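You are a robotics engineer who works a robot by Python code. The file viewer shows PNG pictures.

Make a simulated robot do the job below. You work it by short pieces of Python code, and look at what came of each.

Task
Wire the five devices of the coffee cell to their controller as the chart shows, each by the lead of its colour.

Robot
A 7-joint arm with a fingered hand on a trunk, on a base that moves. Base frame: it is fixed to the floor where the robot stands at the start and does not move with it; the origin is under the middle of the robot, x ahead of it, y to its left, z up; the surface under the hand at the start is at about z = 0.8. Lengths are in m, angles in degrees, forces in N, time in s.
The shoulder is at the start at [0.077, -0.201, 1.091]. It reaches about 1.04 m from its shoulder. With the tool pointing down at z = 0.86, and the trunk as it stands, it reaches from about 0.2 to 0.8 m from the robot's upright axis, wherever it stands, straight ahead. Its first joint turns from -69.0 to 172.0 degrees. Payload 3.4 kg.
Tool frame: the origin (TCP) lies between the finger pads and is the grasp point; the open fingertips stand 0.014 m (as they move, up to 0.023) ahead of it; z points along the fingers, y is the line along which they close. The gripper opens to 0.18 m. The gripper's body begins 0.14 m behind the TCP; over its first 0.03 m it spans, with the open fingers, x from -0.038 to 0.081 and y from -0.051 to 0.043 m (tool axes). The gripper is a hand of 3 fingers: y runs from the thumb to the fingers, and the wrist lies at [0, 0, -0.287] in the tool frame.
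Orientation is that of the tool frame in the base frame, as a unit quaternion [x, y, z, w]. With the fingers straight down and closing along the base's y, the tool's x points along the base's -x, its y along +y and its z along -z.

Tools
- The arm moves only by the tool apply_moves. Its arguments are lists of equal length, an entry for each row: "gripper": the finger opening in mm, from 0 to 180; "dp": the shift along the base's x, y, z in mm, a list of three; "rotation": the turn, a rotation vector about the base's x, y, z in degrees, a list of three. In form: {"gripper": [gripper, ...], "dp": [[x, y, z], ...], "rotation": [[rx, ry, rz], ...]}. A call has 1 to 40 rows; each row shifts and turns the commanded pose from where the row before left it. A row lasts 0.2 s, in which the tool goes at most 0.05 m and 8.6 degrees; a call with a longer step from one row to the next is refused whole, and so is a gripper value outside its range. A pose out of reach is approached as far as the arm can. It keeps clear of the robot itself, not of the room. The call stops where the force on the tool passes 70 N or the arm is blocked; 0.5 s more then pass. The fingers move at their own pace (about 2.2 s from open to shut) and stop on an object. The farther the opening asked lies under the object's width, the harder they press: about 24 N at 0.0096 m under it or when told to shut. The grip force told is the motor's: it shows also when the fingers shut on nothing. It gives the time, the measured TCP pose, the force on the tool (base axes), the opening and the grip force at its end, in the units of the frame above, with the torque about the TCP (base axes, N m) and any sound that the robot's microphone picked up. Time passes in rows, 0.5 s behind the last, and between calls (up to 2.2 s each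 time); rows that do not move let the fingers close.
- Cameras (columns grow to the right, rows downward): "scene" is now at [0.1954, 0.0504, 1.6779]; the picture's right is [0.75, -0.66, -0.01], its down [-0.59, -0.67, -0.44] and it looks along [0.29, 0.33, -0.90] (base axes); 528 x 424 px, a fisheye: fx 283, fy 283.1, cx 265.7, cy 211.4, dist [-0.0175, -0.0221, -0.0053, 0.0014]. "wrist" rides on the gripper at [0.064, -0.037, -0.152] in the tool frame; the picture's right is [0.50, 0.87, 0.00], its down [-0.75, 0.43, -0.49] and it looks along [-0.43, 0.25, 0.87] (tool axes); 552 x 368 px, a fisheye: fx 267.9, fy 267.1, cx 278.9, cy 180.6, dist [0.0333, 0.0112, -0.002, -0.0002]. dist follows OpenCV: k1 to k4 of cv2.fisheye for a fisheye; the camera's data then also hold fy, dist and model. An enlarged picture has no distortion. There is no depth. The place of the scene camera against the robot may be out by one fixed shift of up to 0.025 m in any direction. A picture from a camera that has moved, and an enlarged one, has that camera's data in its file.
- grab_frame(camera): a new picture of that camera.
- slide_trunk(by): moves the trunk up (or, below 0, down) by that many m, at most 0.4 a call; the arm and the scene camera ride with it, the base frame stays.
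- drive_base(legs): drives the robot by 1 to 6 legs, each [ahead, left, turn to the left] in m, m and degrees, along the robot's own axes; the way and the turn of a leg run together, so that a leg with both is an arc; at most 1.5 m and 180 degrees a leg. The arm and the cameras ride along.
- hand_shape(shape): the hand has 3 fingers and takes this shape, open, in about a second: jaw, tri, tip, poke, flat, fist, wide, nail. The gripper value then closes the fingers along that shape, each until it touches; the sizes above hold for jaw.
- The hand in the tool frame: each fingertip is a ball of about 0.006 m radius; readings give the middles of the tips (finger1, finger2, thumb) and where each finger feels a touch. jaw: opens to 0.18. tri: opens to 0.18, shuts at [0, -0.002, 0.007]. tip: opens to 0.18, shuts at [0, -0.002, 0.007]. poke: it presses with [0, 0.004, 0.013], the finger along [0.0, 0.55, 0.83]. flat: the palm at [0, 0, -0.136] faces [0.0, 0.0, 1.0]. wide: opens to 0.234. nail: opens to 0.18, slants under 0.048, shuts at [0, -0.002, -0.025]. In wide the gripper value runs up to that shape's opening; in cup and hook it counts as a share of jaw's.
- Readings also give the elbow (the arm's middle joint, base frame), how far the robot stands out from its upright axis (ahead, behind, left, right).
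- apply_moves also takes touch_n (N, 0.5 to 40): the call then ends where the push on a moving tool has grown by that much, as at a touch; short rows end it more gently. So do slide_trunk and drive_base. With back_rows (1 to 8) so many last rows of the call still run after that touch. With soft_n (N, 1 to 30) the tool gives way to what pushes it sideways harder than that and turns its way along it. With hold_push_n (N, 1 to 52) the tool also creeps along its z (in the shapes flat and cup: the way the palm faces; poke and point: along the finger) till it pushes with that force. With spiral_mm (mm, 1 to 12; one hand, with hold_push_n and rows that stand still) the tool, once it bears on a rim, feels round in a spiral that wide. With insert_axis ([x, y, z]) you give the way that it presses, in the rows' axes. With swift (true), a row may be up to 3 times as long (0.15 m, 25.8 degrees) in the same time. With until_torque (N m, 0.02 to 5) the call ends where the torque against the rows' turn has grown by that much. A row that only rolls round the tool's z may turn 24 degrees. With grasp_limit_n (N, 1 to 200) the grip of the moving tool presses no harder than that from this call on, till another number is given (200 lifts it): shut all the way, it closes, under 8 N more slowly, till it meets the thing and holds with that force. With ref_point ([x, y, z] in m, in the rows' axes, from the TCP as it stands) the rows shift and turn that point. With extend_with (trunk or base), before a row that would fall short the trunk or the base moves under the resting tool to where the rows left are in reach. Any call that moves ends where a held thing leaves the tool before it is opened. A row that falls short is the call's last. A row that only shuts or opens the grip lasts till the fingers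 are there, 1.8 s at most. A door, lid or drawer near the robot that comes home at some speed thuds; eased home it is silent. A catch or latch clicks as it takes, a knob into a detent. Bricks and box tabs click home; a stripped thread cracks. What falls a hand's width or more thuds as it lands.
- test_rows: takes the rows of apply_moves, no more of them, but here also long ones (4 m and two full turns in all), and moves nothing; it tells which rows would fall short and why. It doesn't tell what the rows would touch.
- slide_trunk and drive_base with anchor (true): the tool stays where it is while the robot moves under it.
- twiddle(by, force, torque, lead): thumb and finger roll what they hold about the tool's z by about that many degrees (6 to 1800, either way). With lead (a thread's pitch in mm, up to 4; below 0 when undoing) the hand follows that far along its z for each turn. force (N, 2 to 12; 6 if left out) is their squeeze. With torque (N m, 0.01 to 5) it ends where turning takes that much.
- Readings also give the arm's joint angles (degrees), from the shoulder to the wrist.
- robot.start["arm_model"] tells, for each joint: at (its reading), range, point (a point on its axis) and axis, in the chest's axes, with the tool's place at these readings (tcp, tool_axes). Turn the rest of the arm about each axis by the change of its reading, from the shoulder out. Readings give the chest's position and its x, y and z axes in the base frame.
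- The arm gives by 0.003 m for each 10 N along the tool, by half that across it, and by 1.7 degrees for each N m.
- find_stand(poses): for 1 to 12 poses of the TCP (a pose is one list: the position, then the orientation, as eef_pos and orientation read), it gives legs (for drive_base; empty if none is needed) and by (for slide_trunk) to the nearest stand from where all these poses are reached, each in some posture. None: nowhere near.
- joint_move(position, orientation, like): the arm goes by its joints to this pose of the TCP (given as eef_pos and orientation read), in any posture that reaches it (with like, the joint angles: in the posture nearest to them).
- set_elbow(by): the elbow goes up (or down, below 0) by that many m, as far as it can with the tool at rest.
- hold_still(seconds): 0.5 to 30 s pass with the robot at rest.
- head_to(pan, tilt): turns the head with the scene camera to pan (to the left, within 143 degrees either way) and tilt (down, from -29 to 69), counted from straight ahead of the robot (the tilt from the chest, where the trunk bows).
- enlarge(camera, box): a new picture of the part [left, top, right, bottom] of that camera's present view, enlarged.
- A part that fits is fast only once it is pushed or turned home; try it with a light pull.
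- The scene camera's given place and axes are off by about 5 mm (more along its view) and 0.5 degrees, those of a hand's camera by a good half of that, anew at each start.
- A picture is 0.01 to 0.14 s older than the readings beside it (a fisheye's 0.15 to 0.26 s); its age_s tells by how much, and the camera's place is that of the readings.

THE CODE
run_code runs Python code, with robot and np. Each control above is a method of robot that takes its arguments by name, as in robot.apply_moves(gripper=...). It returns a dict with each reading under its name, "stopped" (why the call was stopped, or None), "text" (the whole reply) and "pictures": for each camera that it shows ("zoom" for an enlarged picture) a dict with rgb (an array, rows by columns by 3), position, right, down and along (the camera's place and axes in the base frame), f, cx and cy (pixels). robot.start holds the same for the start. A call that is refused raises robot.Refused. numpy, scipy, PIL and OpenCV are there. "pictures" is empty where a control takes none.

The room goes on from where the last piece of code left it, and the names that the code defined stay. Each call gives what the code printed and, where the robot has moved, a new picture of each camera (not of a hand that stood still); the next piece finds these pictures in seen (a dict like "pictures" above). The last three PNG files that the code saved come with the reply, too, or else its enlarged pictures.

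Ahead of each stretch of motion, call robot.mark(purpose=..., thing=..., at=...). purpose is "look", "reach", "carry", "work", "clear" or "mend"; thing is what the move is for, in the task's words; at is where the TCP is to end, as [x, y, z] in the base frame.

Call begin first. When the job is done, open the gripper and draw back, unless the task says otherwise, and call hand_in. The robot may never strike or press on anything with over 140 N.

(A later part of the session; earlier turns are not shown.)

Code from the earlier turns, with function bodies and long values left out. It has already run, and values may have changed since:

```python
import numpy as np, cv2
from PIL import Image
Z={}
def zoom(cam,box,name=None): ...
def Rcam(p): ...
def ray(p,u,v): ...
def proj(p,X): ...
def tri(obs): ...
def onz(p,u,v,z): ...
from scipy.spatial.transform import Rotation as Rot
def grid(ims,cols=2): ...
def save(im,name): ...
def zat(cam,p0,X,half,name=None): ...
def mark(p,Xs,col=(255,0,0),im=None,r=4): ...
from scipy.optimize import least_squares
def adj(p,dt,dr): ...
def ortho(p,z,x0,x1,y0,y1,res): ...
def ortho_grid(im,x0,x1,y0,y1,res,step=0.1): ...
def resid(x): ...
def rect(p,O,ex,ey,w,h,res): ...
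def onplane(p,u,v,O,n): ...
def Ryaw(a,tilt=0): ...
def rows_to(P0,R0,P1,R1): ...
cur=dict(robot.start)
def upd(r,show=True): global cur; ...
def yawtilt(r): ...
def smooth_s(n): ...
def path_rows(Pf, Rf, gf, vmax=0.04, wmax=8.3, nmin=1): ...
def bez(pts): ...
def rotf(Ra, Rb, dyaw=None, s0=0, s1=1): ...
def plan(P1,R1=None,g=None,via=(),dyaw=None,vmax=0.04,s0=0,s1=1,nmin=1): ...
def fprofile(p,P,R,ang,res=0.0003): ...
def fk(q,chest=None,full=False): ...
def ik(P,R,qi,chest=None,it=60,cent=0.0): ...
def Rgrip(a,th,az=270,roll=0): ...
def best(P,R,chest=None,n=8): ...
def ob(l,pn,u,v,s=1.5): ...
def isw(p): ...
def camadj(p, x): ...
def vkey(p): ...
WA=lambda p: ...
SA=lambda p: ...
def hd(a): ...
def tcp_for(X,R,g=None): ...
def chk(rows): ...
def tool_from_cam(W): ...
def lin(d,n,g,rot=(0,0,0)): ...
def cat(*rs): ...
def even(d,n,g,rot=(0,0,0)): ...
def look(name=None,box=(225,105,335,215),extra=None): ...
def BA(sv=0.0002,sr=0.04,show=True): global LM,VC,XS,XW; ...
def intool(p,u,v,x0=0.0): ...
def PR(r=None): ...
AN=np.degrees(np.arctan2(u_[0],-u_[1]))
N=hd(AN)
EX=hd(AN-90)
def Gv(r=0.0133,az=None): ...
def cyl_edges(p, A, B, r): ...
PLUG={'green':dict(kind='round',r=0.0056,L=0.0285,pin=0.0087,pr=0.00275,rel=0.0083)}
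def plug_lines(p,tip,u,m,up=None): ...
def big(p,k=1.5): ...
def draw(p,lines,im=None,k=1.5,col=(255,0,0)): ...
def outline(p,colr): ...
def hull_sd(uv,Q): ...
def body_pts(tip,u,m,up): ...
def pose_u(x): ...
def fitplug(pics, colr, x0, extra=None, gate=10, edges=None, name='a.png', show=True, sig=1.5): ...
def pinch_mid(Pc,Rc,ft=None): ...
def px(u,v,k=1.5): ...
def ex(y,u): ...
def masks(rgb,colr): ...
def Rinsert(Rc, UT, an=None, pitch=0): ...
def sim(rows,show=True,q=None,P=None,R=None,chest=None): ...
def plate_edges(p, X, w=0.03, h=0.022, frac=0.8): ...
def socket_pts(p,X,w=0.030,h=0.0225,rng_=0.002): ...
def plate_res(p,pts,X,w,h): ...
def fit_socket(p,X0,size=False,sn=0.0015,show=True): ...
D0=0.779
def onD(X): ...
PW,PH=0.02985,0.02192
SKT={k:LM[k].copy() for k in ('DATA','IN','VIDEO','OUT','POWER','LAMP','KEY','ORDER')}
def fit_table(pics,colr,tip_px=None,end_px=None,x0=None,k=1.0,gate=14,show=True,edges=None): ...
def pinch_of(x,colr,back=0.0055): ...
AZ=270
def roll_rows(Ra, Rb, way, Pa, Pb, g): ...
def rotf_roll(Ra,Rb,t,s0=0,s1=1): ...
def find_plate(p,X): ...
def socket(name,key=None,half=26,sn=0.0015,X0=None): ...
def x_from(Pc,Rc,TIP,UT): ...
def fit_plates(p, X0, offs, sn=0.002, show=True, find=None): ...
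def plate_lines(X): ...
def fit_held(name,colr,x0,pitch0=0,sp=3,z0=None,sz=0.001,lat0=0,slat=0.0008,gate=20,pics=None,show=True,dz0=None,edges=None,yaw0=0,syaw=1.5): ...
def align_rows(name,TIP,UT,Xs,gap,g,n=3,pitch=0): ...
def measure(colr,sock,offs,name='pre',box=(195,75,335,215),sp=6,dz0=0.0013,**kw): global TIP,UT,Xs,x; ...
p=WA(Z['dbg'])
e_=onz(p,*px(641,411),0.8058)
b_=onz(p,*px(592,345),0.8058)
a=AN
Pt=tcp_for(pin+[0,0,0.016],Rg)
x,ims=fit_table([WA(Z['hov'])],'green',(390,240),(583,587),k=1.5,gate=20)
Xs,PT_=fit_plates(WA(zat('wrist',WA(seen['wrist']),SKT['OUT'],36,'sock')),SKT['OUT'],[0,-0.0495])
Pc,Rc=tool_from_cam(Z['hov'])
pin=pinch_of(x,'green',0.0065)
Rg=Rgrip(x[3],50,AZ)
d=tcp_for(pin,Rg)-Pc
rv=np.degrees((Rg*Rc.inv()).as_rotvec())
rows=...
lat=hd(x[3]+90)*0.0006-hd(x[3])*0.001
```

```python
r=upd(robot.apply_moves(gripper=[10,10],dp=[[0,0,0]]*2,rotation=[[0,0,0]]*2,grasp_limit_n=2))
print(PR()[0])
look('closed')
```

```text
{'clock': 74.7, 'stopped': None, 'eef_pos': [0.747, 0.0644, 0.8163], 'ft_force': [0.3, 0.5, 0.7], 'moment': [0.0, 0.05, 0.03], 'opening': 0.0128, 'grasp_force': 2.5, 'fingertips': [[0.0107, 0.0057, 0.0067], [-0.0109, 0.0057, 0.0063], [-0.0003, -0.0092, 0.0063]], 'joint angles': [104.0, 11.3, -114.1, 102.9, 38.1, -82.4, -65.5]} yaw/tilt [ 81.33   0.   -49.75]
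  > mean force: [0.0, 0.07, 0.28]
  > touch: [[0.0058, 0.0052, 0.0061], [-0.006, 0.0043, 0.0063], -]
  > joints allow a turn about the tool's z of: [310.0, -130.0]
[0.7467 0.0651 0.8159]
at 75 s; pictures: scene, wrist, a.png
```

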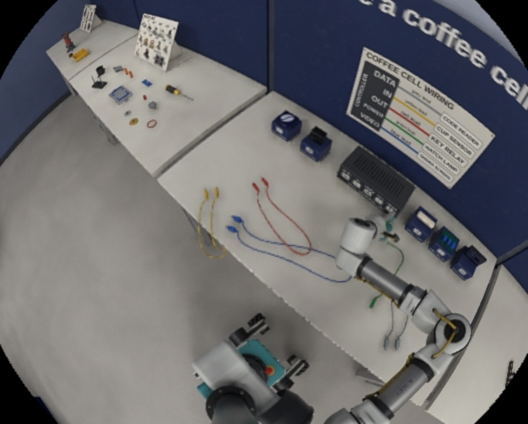

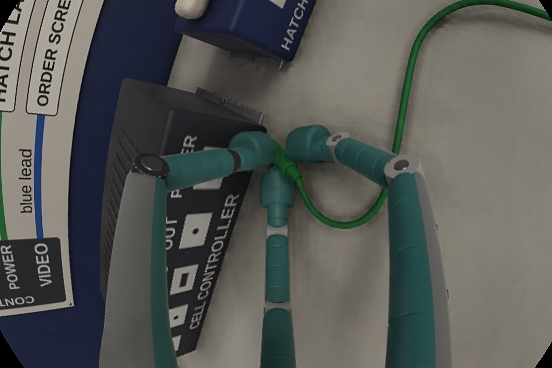

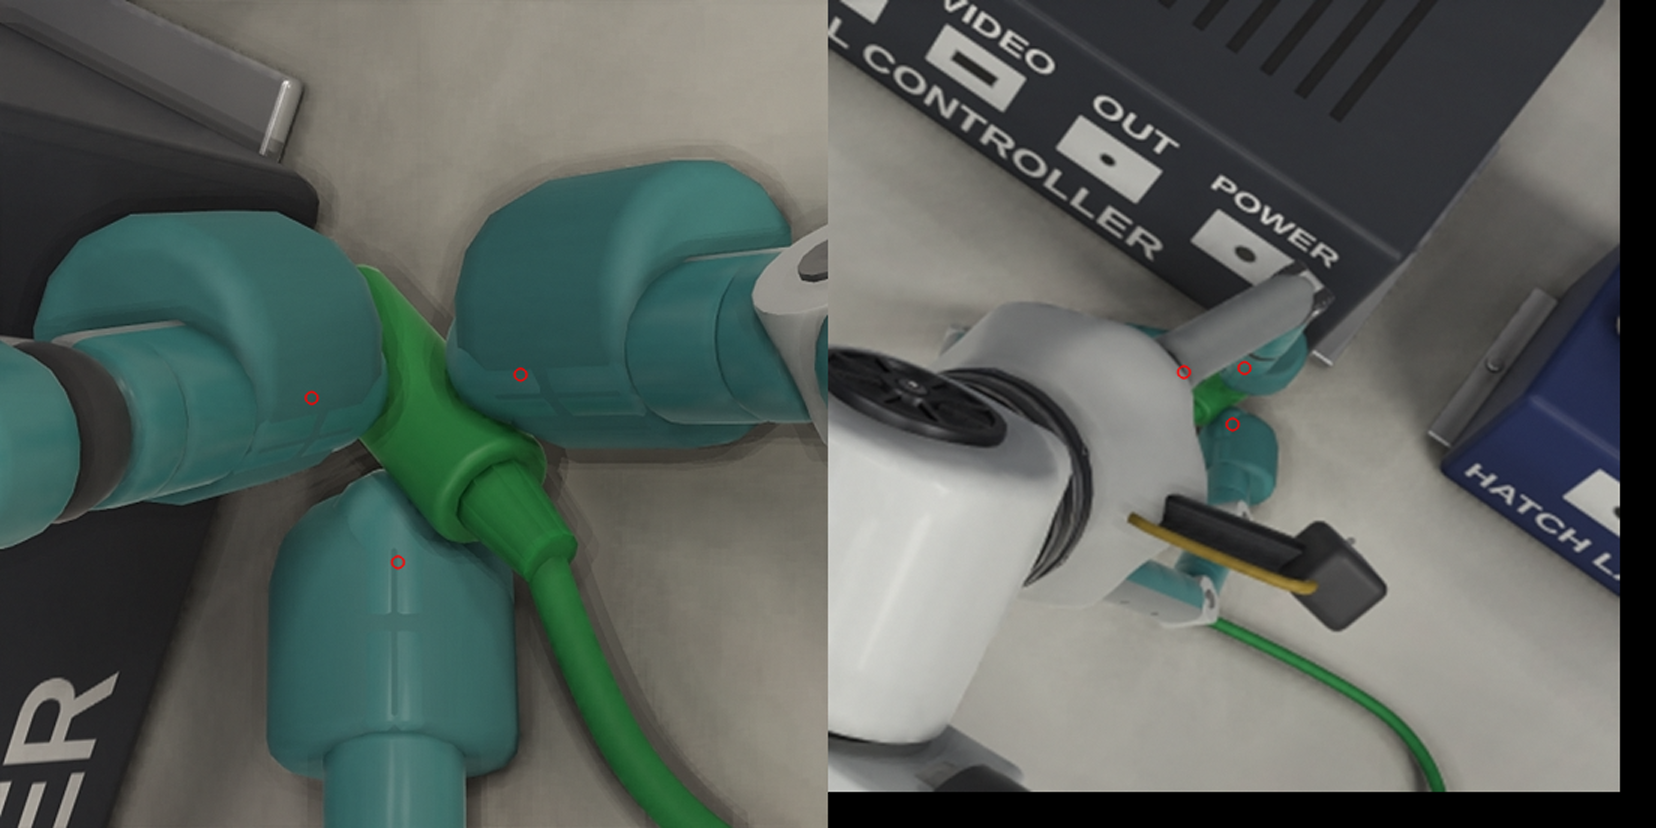

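```python
r=upd(robot.apply_moves(gripper=[16,16,10],dp=[[0,0,0],[0,0,-1.2],[0,0,0]],rotation=[[0,0,0]]*3,grasp_limit_n=2.2))
Z['closed']=zoom('wrist',[225,105,335,215]);print(tool_from_cam(Z['closed'])[0])
x,ims,TIP,UT=fit_held('closed','green',x,0,0.5,0.8058,gate=30,syaw=3);save(ims[0],'a.png')
```

```text
{'clock': 75.8, 'stopped': None, 'eef_pos': [0.7461, 0.0644, 0.8145], 'ft_force': [0.1, -1.1, 0.7], 'moment': [0.0, 0.01, -0.01], 'opening': 0.0141, 'grasp_force': 1.6, 'fingertips': [[0.0114, 0.0048, 0.0066], [-0.0107, 0.0039, 0.0073], [-0.0003, -0.0102, 0.0063]], 'joint angles': [103.9, 11.2, -114.2, 102.9, 38.0, -82.4, -65.4]} yaw/tilt [ 81.33   0.   -49.75]
  > touch: [[0.0068, 0.0046, 0.0078], [-0.006, 0.0048, 0.0076], -]
  > joints allow a turn about the tool's z of: [310.0, -130.0]
[0.7464 0.0655 0.8144]
fit [ 0.7791  0.0591  0.8059 -9.8876 -0.2229] sd [0.0006 0.0003 0.0007 0.4651 0.5531] n [108] extra [-1.  -0.4  0.4  0.1]
 TIP [  1.4161 -15.012   30.962 ] U [ 0.019  -0.6418  0.7666] pinch behind tip 30.9 above axis 0.6 lat -0.8
at 76 s; pictures: scene, wrist, a.png
```

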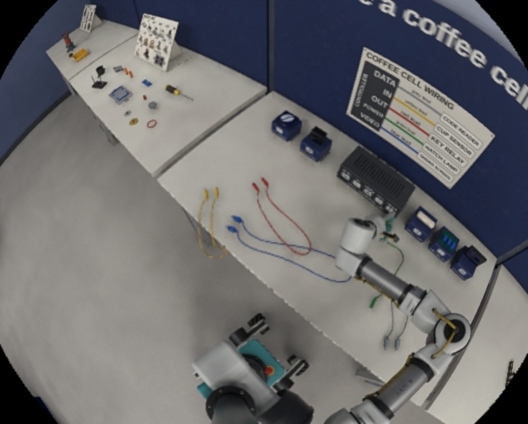

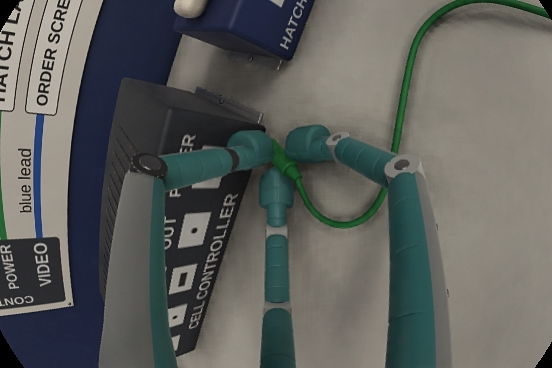

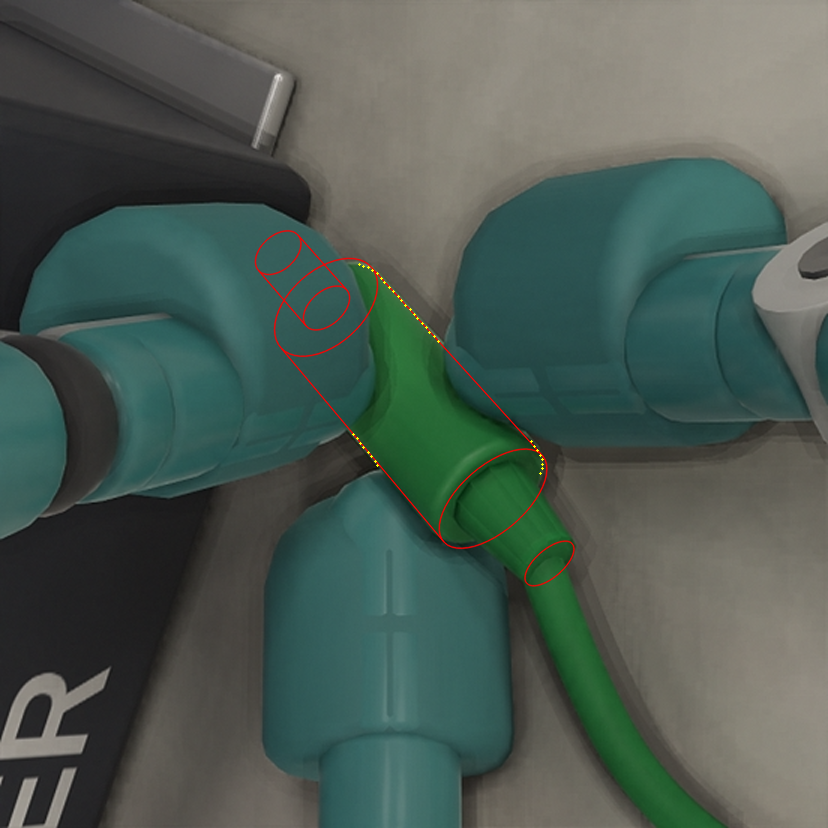

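```python
from scipy.ndimage import map_coordinates as mc
def socket_pts(p,X,w=0.030,h=0.022,rng_=0.002):
    g=cv2.GaussianBlur(p['rgb'].astype(np.float32).min(2),(0,0),0.6);up=np.array([0,0,1.]);out=[]
    for k,(nv,tv,hw,hl) in enumerate(((EX,up,w/2,h/2),(-EX,up,w/2,h/2),(up,EX,h/2,w/2),(-up,EX,h/2,w/2))):
        for t in np.linspace(-0.85,0.85,15):
            s=np.linspace(-rng_,rng_,61);P=X+tv*hl*t+nv*(hw+s)[:,None];uv=proj(p,P)
            if uv.min()<1 or uv[:,0].max()>g.shape[1]-2 or uv[:,1].max()>g.shape[0]-2: continue
            v=mc(g,[uv[:,1],uv[:,0]],order=1);hi=v[:8].mean()
            if hi<80 or v[:8].std()>10: continue
            j=np.argmax(v<hi*0.55)
            if j==0 or j>56: continue
            lo=v[j:j+10].min();c=p['rgb'][int(round(uv[min(j+5,60),1])),int(round(uv[min(j+5,60),0]))].astype(int)
            if hi<lo+45 or (c[1]>c[0]+10 and c[1]>=c[2]-6) or c[0]>c[2]+12 or c[2]>c[0]+62: continue
            hi=v[max(j-14,0):max(j-6,1)].mean();th=(hi+lo)/2;i=np.argmax(v<th)
            if i==0: continue
            f=(v[i-1]-th)/(v[i-1]-v[i]);out.append((k,*(uv[i-1]+(uv[i]-uv[i-1])*f)))
    return np.array(out)
def held(): 
    t=[l for l in cur['text'].split('\n') if l.startswith('touch:')]
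    return bool(t) and t[0].count('[')>=3
SKT['POWER']=np.array([0.7757,0.0843,0.8415]);offs=[0,-0.0495,-0.099]
Pa,Ra=tool_from_cam(Z['closed']);Ri,h=Rinsert(Ra,UT);Pt=SKT['POWER']-N*0.013-Ri.apply(TIP)
robot.mark(purpose='carry',thing='green lead plug to controller POWER',at=list(Pt+N*0.022))
r=upd(robot.apply_moves(**plan(Pt,Ri,g=10,via=[Pa-N*0.012+[0,0,0.015]],vmax=0.015)))
ok=held()
if ok:
    d=measure('green','POWER',offs[:2],dz0=0.0007,yaw0=0.7)
    robot.mark(purpose='work',thing='plug the green lead into controller POWER',at=list(Pt+N*0.022))
    r=upd(robot.apply_moves(**align_rows('pre',TIP,UT,Xs,0.004,10,n=2)))
    d=measure('green','POWER',offs[:2],name='pre2',dz0=0.0007,yaw0=0.7)
    Image.open('a.png').save('b.png')
    if held() and abs(d@EX)<0.002 and abs(d[2])<0.002:
        dd=d-N*(d@N)
        r=upd(robot.apply_moves(**cat(even(dd+N*(d@N-0.002),1,10),even(N*0.009,3,10)),touch_n=2.5))
        d=measure('green','POWER',offs[:2],name='pre3',sp=10,dz0=0.0007,yaw0=0.7,syaw=3)
```

```text
{'clock': 76.8, 'stopped': 'stopped in row 3: the held thing left the tool; the commanded pose is now the measured one', 'eef_pos': [0.7433, 0.0649, 0.8206], 'ft_force': [-1.1, -0.3, -0.3], 'moment': [-0.03, 0.02, 0.04], 'opening': 0.0145, 'grasp_force': 2.1, 'fingertips': [[0.0114, 0.0048, 0.0066], [-0.0107, 0.0039, 0.0073], [-0.0003, -0.0102, 0.0063]], 'joint angles': [104.6, 13.0, -114.3, 105.4, 36.8, -80.9, -67.2]} yaw/tilt [ 84.6    0.07 -50.01]
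  > touch: [[0.0057, 0.0054, 0.0065], [-0.0053, 0.0057, 0.007], -]
  > joints allow a turn about the tool's z of: [320.0, -130.0]
  > stopped in row 3: the held thing left the tool; the commanded pose is now the measured one
fit [ 0.7745  0.0619  0.8112 -6.6206 -3.3   ] sd [0.0007 0.0004 0.0009 0.8223 1.5166] n [84] extra [-1.3 -0.5  0.3 -0.3]
 TIP [  1.6148 -13.6647  31.7412] U [ 0.0198 -0.5974  0.8017] pinch behind tip 30.7 above axis 0.4 lat -1.0
socket [0.7768 0.0855 0.8412] n 0.7815 spacing 0.9982 pts [[np.int64(11), np.int64(5), np.int64(4), np.int64(1)], [np.int64(14), np.int64(0), np.int64(0), np.int64(6)]] med mm 0.014
to go: fwd,right,up [  4.7  -23.19  30.03] yaw err -12.4 pitch -3.3
{'clock': 77.9, 'stopped': None, 'eef_pos': [0.7395, 0.0798, 0.8478], 'ft_force': [0.5, 0.1, 0.4], 'moment': [-0.04, -0.01, 0.01], 'opening': 0.0145, 'grasp_force': 2.1, 'fingertips': [[0.0114, 0.0048, 0.0066], [-0.0107, 0.0039, 0.0073], [-0.0003, -0.0102, 0.0063]], 'joint angles': [106.8, 17.9, -115.4, 110.7, 29.8, -72.8, -72.9]} yaw/tilt [ 96.42   0.05 -53.45]
  > touch: [[0.0056, 0.0047, 0.0061], [-0.0054, 0.005, 0.0067], -]
  > joints allow a turn about the tool's z of: [330.0, -130.0]
fit [0.7736 0.0835 0.8426 4.9338 0.7841] sd [0.0007 0.0005 0.0009 0.884  1.5595] n [83] extra [-1.3  0.1  0.6 -0.3]
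 TIP [  1.9243 -14.0404  31.6609] U [ 0.0277 -0.6063  0.7948] pinch behind tip 30.8 above axis 0.4 lat -1.1
socket [0.774  0.0861 0.8456] n 0.7787 spacing 0.9927 pts [[np.int64(15), np.int64(0), np.int64(5), np.int64(0)], [np.int64(13), np.int64(15), np.int64(14), np.int64(15)]] med mm 0.036
to go: fwd,right,up [ 0.7  -2.48  3.  ] yaw err -0.8 pitch 0.8
at 78 s; pictures: scene, wrist, a.png, b.png
```

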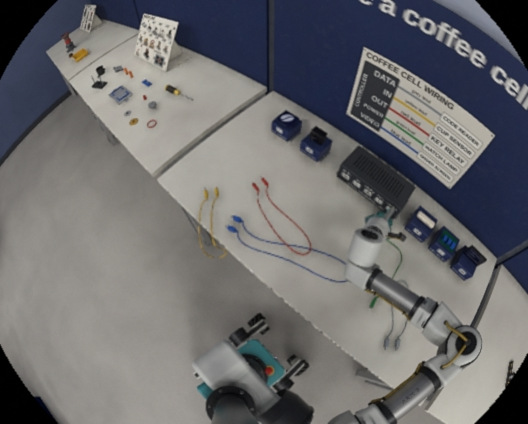

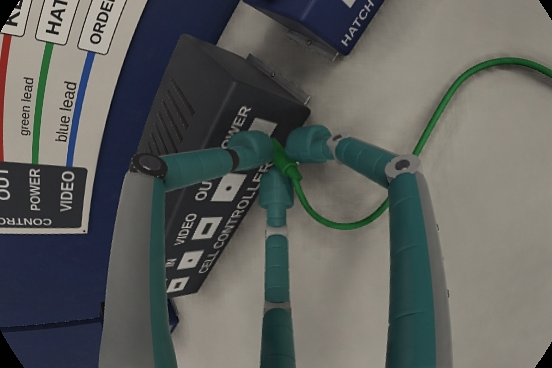

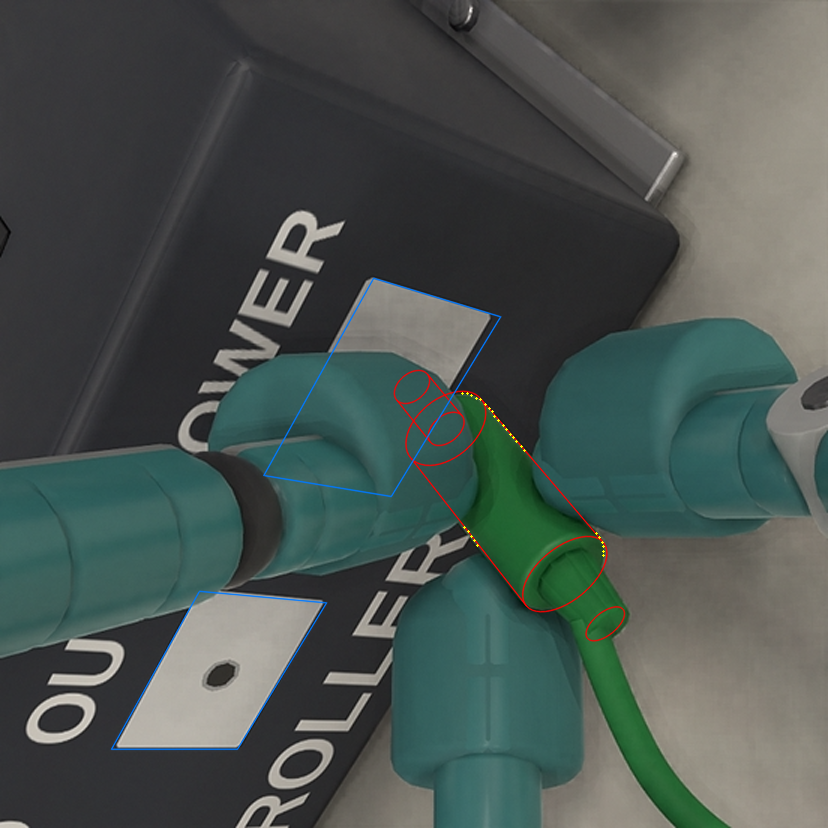

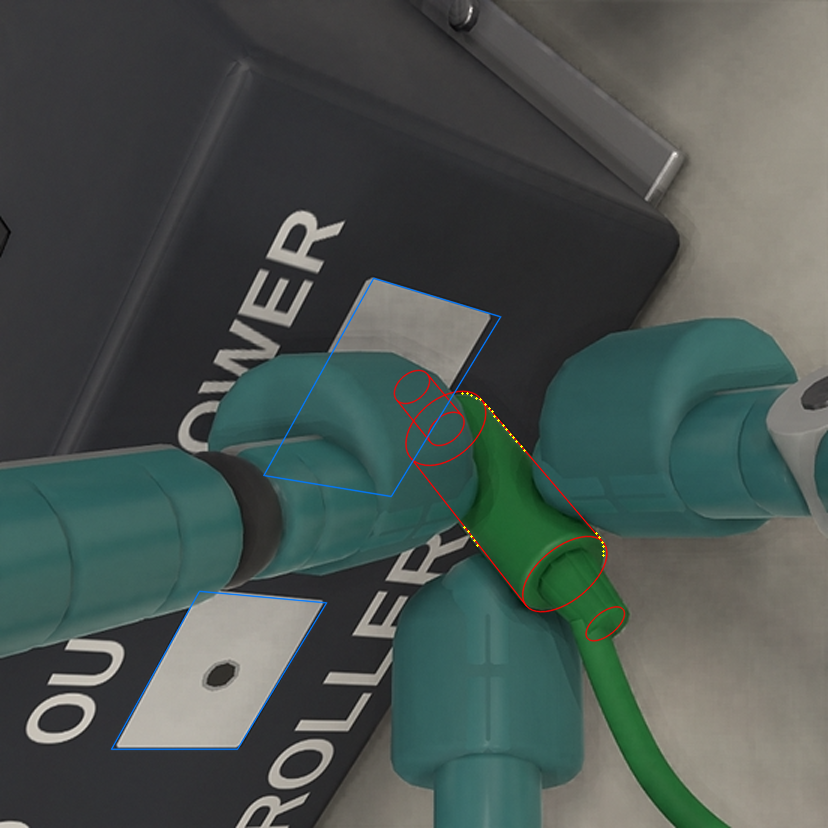

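```python
def fit_plates(p,X0,offs,sn=0.002,show=True):
    X=np.array(X0,float);y=np.r_[X,1,0,0,0]
    def cam(y):
        Rr=Rot.from_rotvec(y[4:]);return adj(p,Rr.apply(p['position']-X0)+X0-p['position'],y[4:])
    for it,rg in enumerate((0.005,0.0025,0.0012)):
        q=cam(y);PT_=[socket_pts(q,y[:3]+EX*o*y[3],PW,PH,rg) for o in offs]
        def res(y):
            o_=[];q=cam(y)
            for o,pts in zip(offs,PT_):
                if len(pts): o_+=list(plate_res(q,pts,y[:3]+EX*o*y[3],PW,PH)/(0.0001 if it else 0.0004))
            return np.r_[o_,(y[:3]-X0)@N/sn,(y[3]-1)/0.003,(y[:3]-X0)/0.01,y[4:]/np.radians(0.25)]
        s=least_squares(res,y,x_scale=[.001,.001,.001,.01,.005,.005,.005],loss='soft_l1' if it==0 else 'cauchy');y=s.x
    X=y[:3]
    if show: print('socket',X,'n',round(X@N,4),'spacing',round(y[3],4),'rot',np.round(np.degrees(y[4:]),2),'pts',[np.bincount(q[:,0].astype(int),minlength=4).tolist() if len(q) else 0 for q in PT_],'med mm',round(np.median(np.abs(s.fun[:-8]))*0.1,3))
    return X,PT_
d=measure('green','POWER',offs[:2],name='pre2',dz0=0.0005,yaw0=0.7)
```

```text
fit [0.7735 0.0834 0.8429 4.8379 1.0803] sd [0.0006 0.0005 0.0009 0.8773 1.5588] n [83] extra [-1.4  0.   0.7 -0.3]
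 TIP [  2.0488 -14.1985  31.4002] U [ 0.0294 -0.6104  0.7916] pinch behind tip 30.7 above axis 0.2 lat -1.1
socket [0.777  0.0877 0.8437] n 0.7819 spacing 1.0017 rot [-0.1   0.17 -1.17] pts [[15, 0, 5, 6], [13, 15, 14, 15]] med mm 0.006
to go: fwd,right,up [ 3.94 -3.9   0.74] yaw err -0.9 pitch 1.1
at 78 s; pictures: a.png
```

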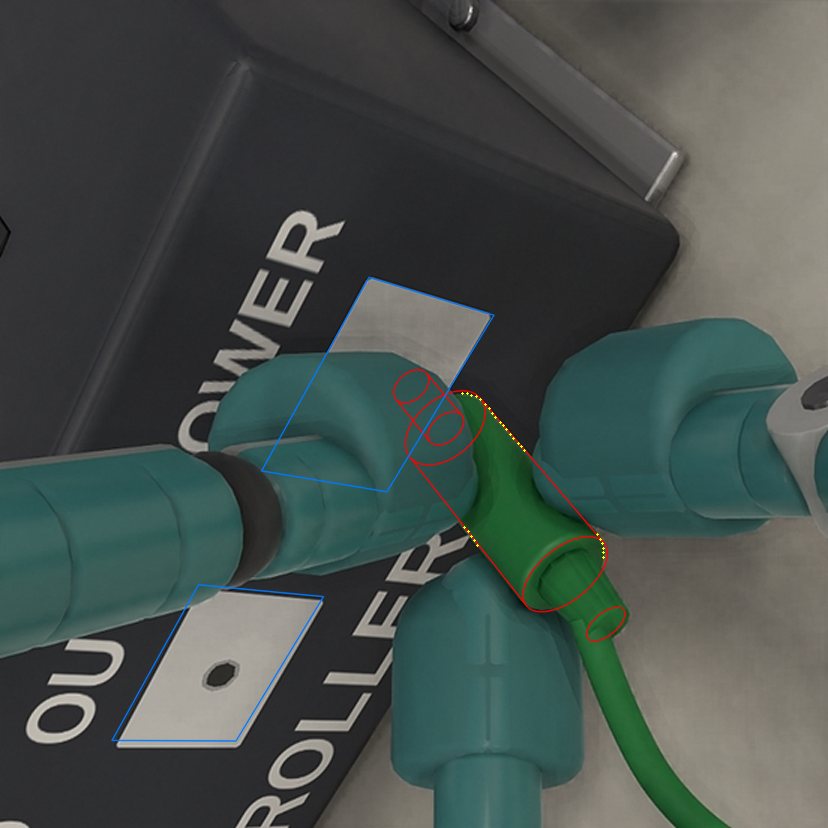

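```python
def still(n,g): return dict(gripper=[g]*n,dp=[[0,0,0]]*n,rotation=[[0,0,0]]*n)
r=upd(robot.hold_still(seconds=0.5))
d=measure('green','POWER',offs[:2],name='pre2',dz0=0.0005,yaw0=0.7)
```

```text
{'clock': 78.4, 'stopped': None, 'eef_pos': [0.7394, 0.0801, 0.848], 'ft_force': [0.1, 0.3, 0.5], 'moment': [0.01, 0.02, 0.0], 'opening': 0.0145, 'grasp_force': 2.6, 'fingertips': [[0.0114, 0.0048, 0.0066], [-0.0107, 0.0039, 0.0073], [-0.0003, -0.0102, 0.0063]], 'joint angles': [106.8, 17.9, -115.4, 110.7, 29.8, -72.8, -72.9]} yaw/tilt [ 96.53   0.2  -53.37]
  > mean force: [0.07, -0.22, 0.03]
  > touch: [[0.0057, 0.0042, 0.0054], [-0.0055, 0.0045, 0.0069], -]
fit [ 0.7733  0.0838  0.8424  5.2216 -0.1673] sd [0.0007 0.0005 0.0009 0.852  1.5036] n [85] extra [-1.5 -0.2  0.4 -0.3]
 TIP [  1.8744 -13.6432  31.7447] U [ 0.0233 -0.5924  0.8053] pinch behind tip 30.7 above axis 0.2 lat -1.2
socket [0.777  0.0859 0.8422] n 0.7817 spacing 1.0013 rot [ 0.01 -0.05 -0.17] pts [[15, 0, 6, 7], [11, 15, 13, 15]] med mm 0.008
to go: fwd,right,up [ 3.89 -1.74 -0.2 ] yaw err -0.6 pitch -0.2
at 78 s; pictures: scene, wrist, a.png
```

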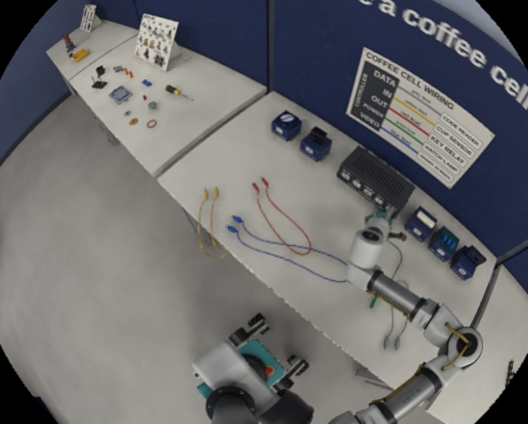

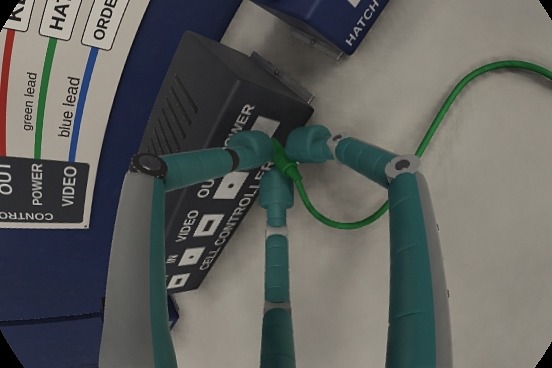

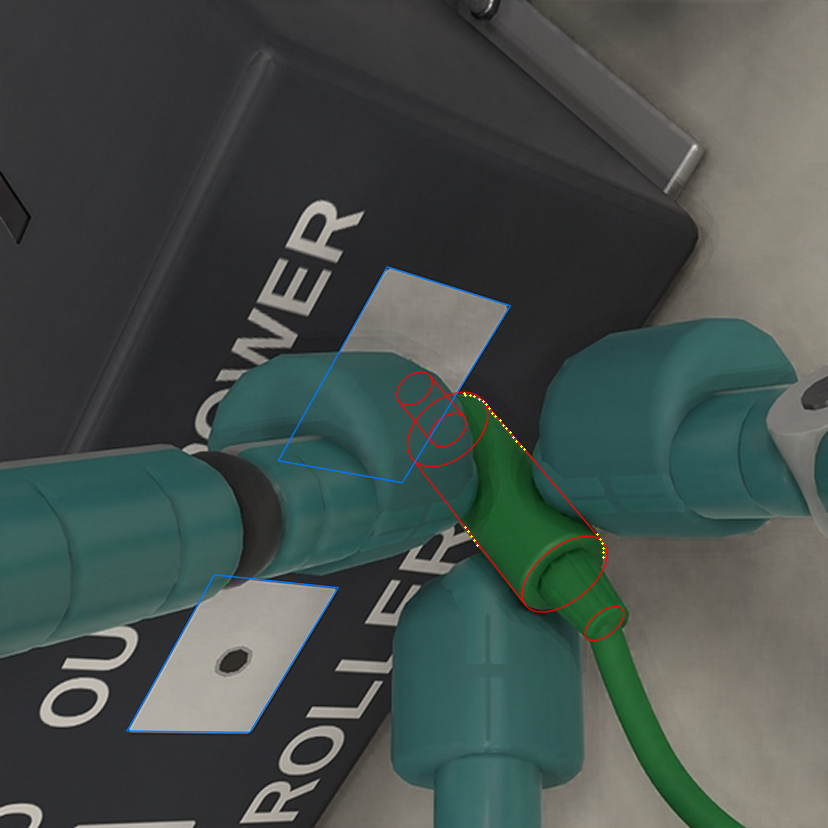

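```python
dd=EX*(-0.0014)+np.array([0,0,0.0006])
r=upd(robot.apply_moves(**cat(even(dd+N*0.001,1,10),even(N*0.012,4,10),still(1,10)),touch_n=2.5))
d=measure('green','POWER',offs[:2],name='pre3',sp=10,dz0=0.0005,yaw0=0.7,syaw=3)
```

```text
{'clock': 79.8, 'stopped': None, 'eef_pos': [0.7531, 0.0835, 0.8506], 'ft_force': [-0.2, 0.5, 1.1], 'moment': [0.01, -0.01, 0.0], 'opening': 0.014, 'grasp_force': 1.7, 'fingertips': [[0.0093, 0.0053, 0.0064], [-0.0081, 0.0041, 0.0063], [-0.0003, -0.0102, 0.0063]], 'joint angles': [106.7, 17.3, -115.1, 108.2, 30.4, -71.3, -74.0]} yaw/tilt [ 96.53   0.2  -53.37]
  > joints allow a turn about the tool's z of: [330.0, -130.0]
fit [ 0.7782  0.0839  0.8424  8.6358 -0.1779] sd [0.0007 0.0004 0.0007 0.739  1.7114] n [91] extra [-3.2  0.  -0.9  0.3]
 TIP [ 1.7002 -8.7295 25.8573] U [-0.037  -0.5931  0.8043] pinch behind tip 23.6 above axis 0.8 lat -2.6
socket [0.7782 0.0841 0.8423] n 0.7827 spacing 1.0013 rot [ 0.1  -0.08 -0.14] pts [[15, 0, 2, 5], [15, 15, 15, 15]] med mm 0.008
to go: fwd,right,up [ 0.05 -0.22 -0.18] yaw err 2.9 pitch -0.2
at 80 s; pictures: scene, wrist, a.png
```

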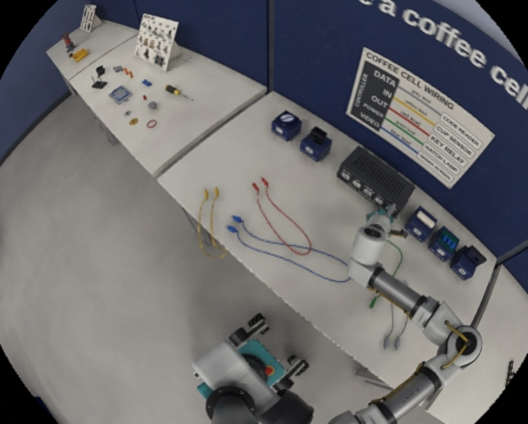

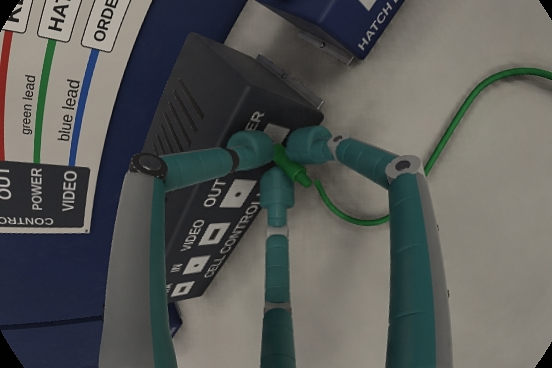

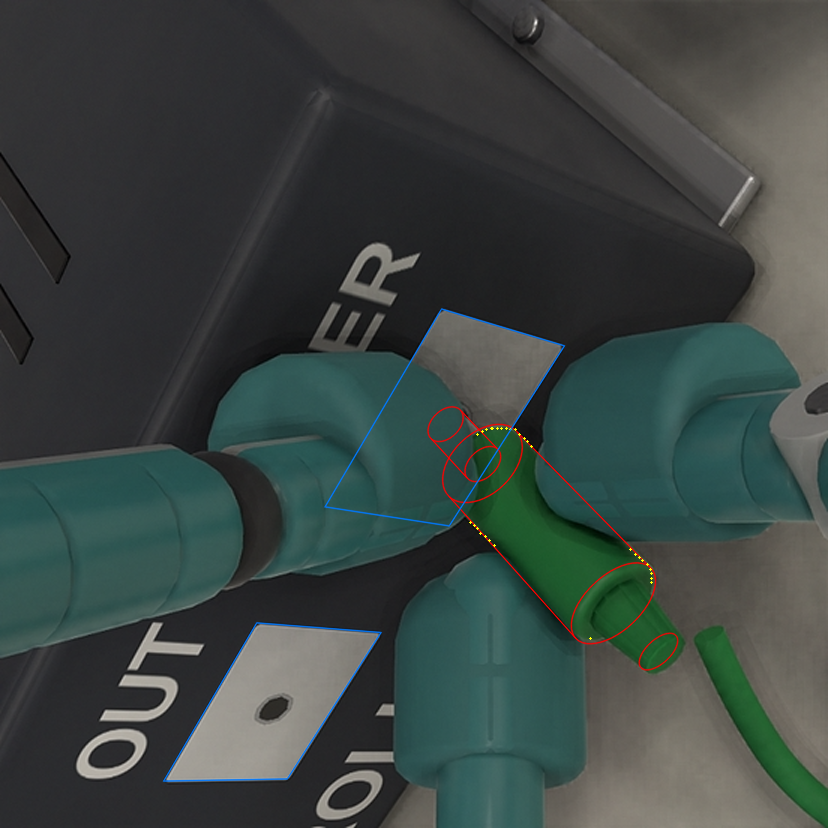

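```python
a_=zoom('wrist',[240,105,380,245],'dbg');b_=zat('scene',SA(seen['scene']),[0.73,0.06,0.83],24,'dbg_s')
save(grid([big(a_),big(b_)]),'a.png')
```

```text
at 80 s; pictures: a.png
```

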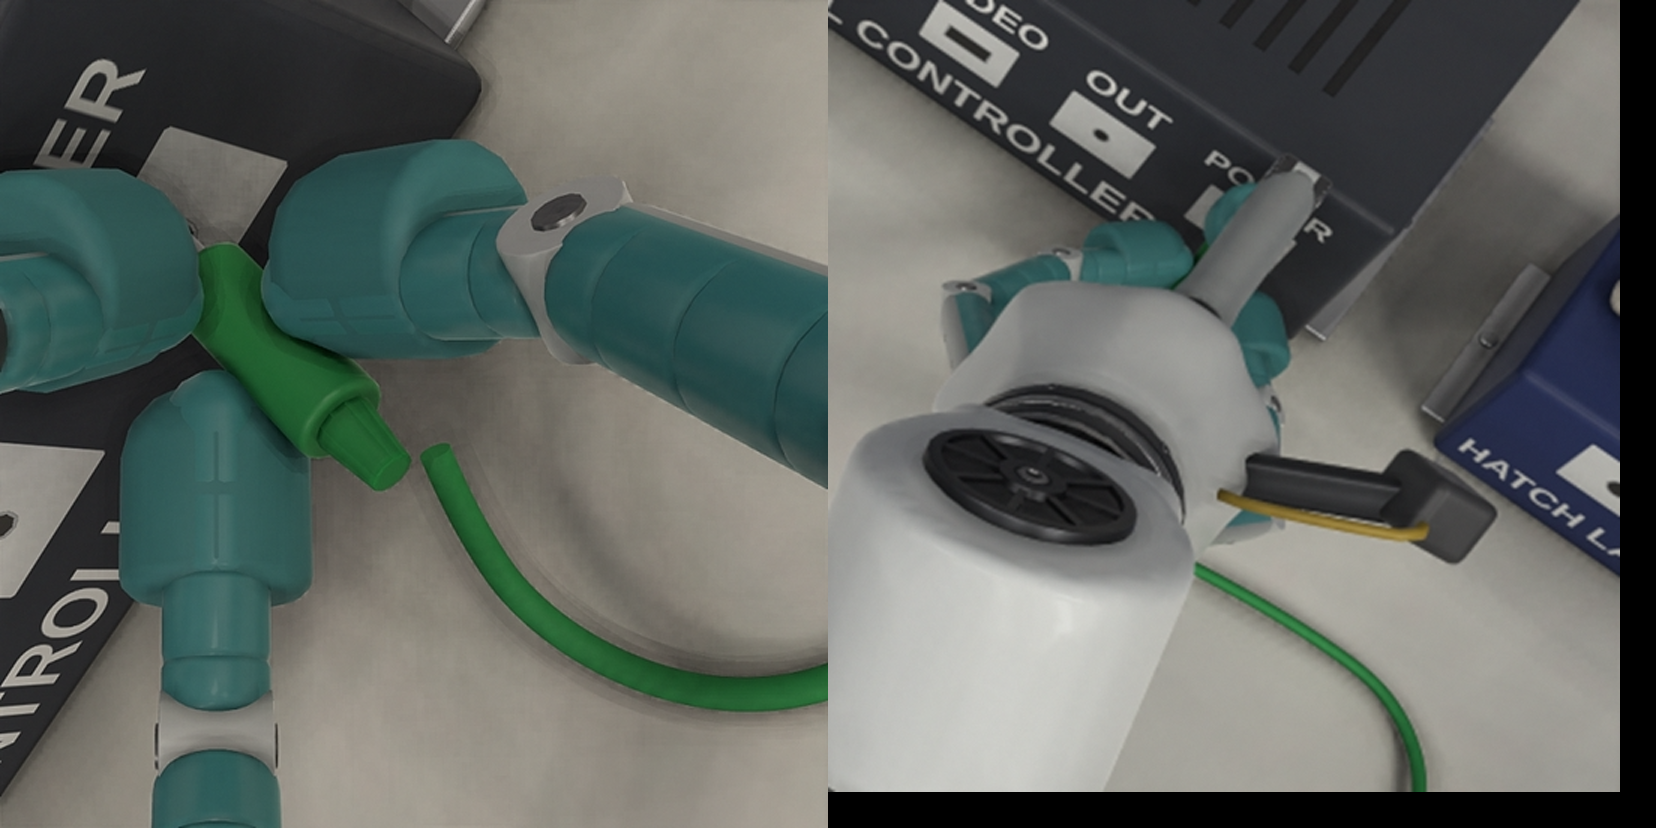

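```python
p=WA(Z['pre2'])
for uv in ((263,55),):
    Cn=onplane(p,*px(*uv),Xs+N*0.001,N);print('corner',Cn,(Cn-Xs)@EX,Cn[2]-Xs[2])
p3=WA(Z['pre3']);X3,_=fit_plates(p3,SKT['POWER'],offs[:2]);Cn=onplane(p3,*px(322,93),X3+N*0.001,N);print(Cn,(Cn-X3)@EX,Cn[2]-X3[2])
Cb=onplane(p3,*px(755,268),X3+N*0.002,N);print('foot',(Cb-X3)@EX,Cb[2]-X3[2])
Rg=Rgrip(AN-5,50,AZ);pin=np.array([0.744,0.074,0.8058]);Pt=tcp_for(pin+[0,0,0.018],Rg)
robot.mark(purpose='mend',thing='green lead plug, grip again after it fell',at=list(tcp_for(pin,Rg)))
rows=cat(plan(Pt,Rg,g=22,vmax=0.012,via=[PR()[0]-N*0.008]),still(1,22))
r=upd(robot.apply_moves(**rows,grasp_limit_n=2.2))
look('hov',box=(240,105,350,215))
```

```text
corner [0.7822 0.0541 0.8802] 0.03020636509422451 0.03794617093866792
socket [0.7782 0.0841 0.8423] n 0.7827 spacing 1.0013 rot [ 0.1  -0.08 -0.14] pts [[15, 0, 2, 5], [15, 15, 15, 15]] med mm 0.008
[0.7825 0.0517 0.8811] 0.03262721805301823 0.03883475848652618
foot 0.03283368345601248 -0.03791079108366502
{'clock': 80.6, 'stopped': None, 'eef_pos': [0.7429, 0.0752, 0.8321], 'ft_force': [-0.4, 0.0, 0.0], 'moment': [-0.01, 0.03, 0.06], 'opening': 0.0231, 'grasp_force': 0.0, 'fingertips': [[0.0144, 0.0083, 0.0073], [-0.0153, 0.0087, 0.0074], [0.0001, -0.0176, 0.0076]], 'joint angles': [105.8, 15.3, -114.0, 107.3, 35.5, -76.0, -71.6]} yaw/tilt [ 90.68  -0.13 -49.76]
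  > joints allow a turn about the tool's z of: [320.0, -130.0]
at 81 s; pictures: scene, wrist, a.png
```

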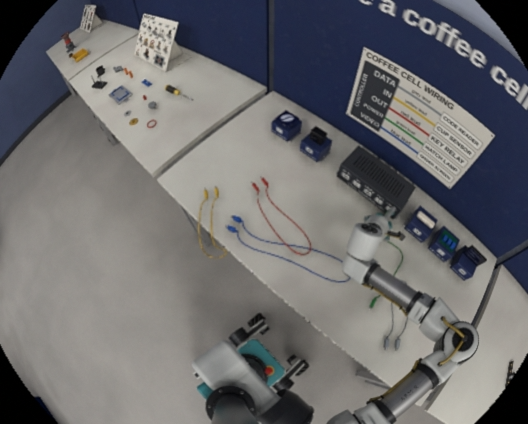

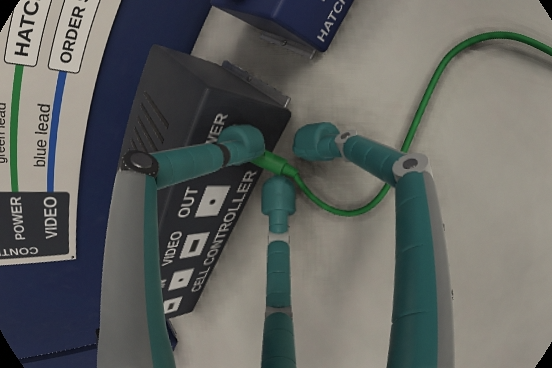

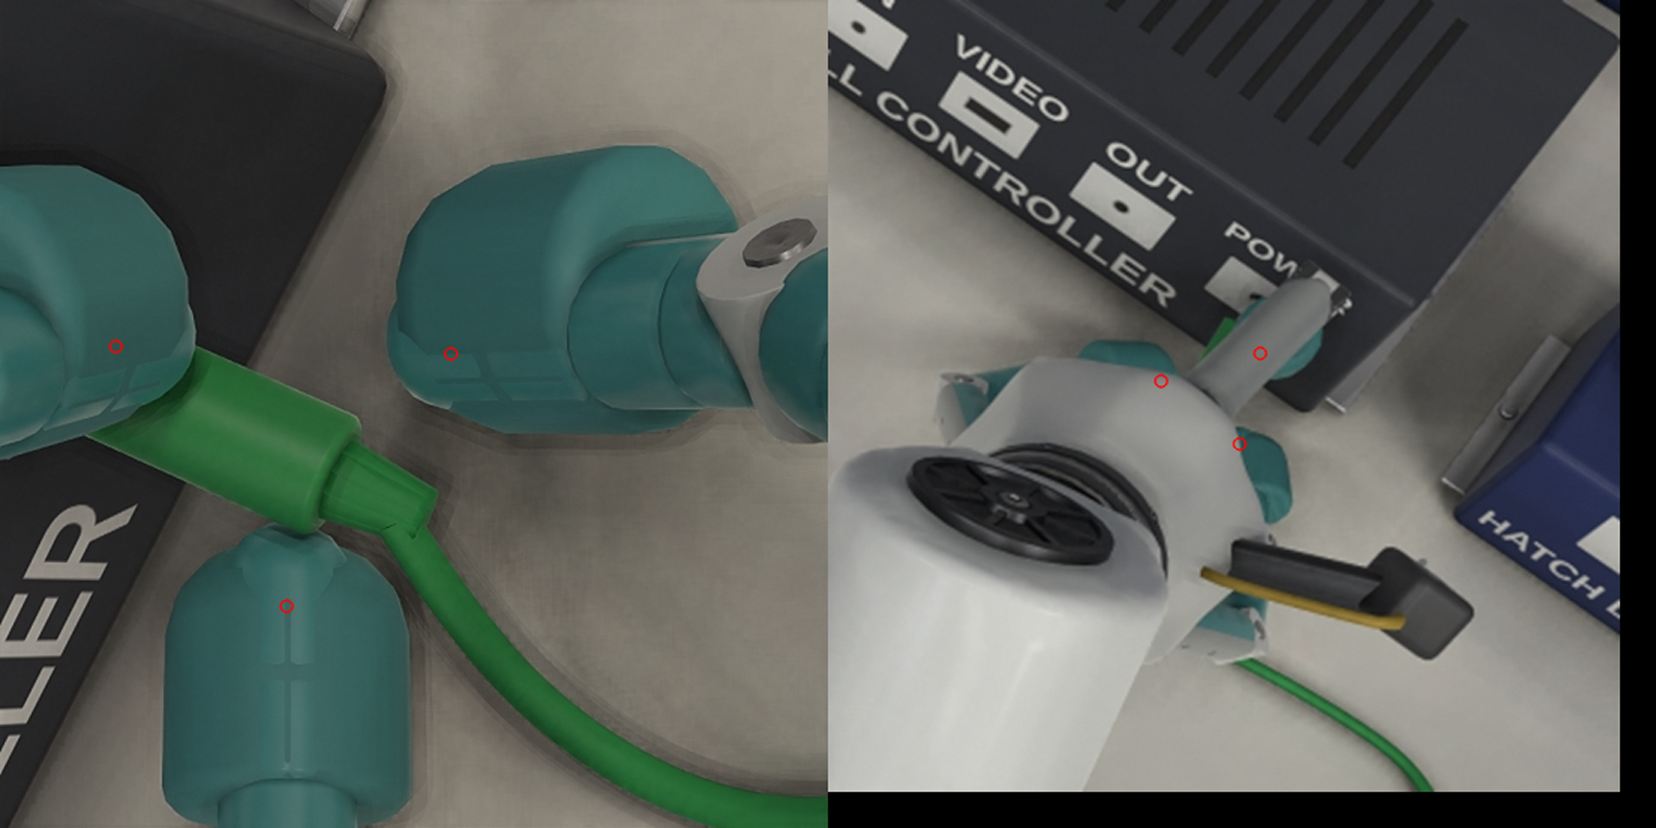

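```python
Z['hov']=zoom('wrist',[225,115,335,225]);p=WA(Z['hov']);ps=SA(zat('scene',SA(seen['scene']),[0.76,0.07,0.82],12,'hov_s'))
save(grid([big(p),big(ps)]),'a.png')
print(tool_from_cam(Z['hov'])[0])
```

```text
[0.7425 0.0755 0.8329]
at 81 s; pictures: a.png
```

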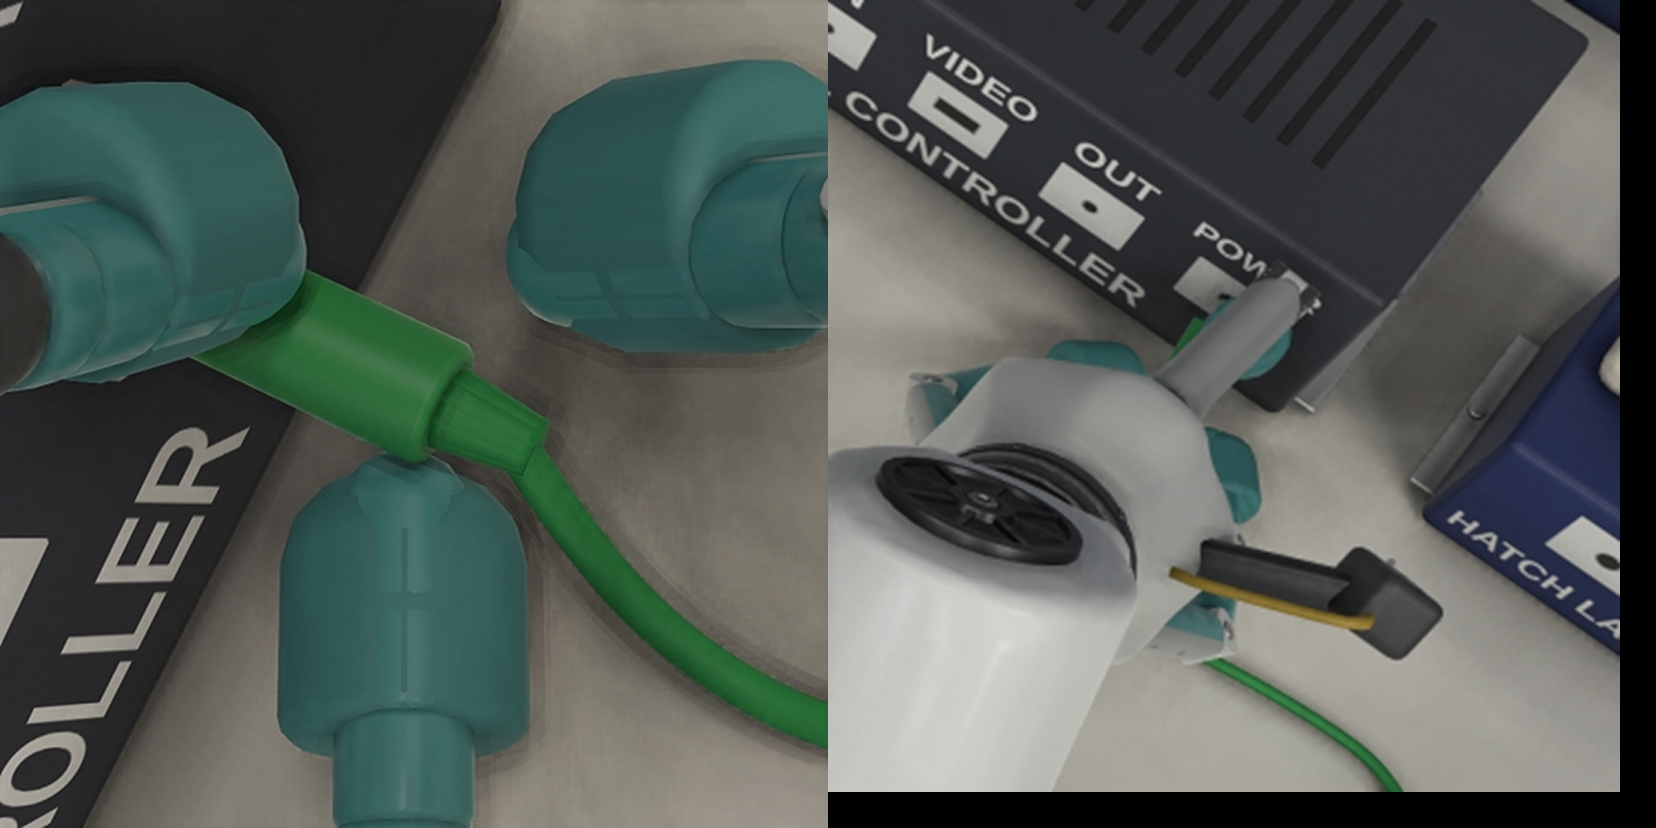

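```python
m=PLUG['green'];LT=m['pin']+m['L']+m['rel'];Pc,Rc=tool_from_cam(Z['hov'])
e_=onz(p,*px(536,449),0.803);print(e_,(0.7812-e_@N))
ex=lambda y,u:[((y[:3]-u*LT)[2]-0.803)/0.001,(y[:3]@N-0.7805)/0.0012]+list((proj(p,y[:3]-u*LT)-px(536,449))/3)
x,ims=fitplug([p],'green',np.r_[e_+hd(10)*LT*0.82+[0,0,LT*0.57],10,35],ex,gate=40)
u,up=pose_u(x);tp=Pc+Rc.apply(cur['fingertips'])
for t_ in tp:
    d=t_-x[:3];print(t_,'along',round(d@u*1000,1),'dist',round(np.linalg.norm(d-u*(d@u))*1000,1),'left',round(d@hd(x[3]+90)*1000,1))
save(grid(ims+[draw(ps,plug_lines(ps,x[:3],u,m))]),'a.png')
```

```text
[0.7466 0.0838 0.803 ] 0.029924737801547585
fit [ 0.7731  0.0827  0.8463  9.1584 39.4425] sd [0.0019 0.0015 0.0027 2.9214 6.9007] n [241] extra [14.4 -2.5 -0.8 -0.3]
[0.7429 0.0611 0.8219] along -41.2 dist 16.6 left -16.5
[0.7423 0.0908 0.8215] along -38.2 dist 13.0 left 12.9
[0.7596 0.0756 0.8415] along -14.2 dist 7.3 left -4.8
at 81 s; pictures: a.png
```

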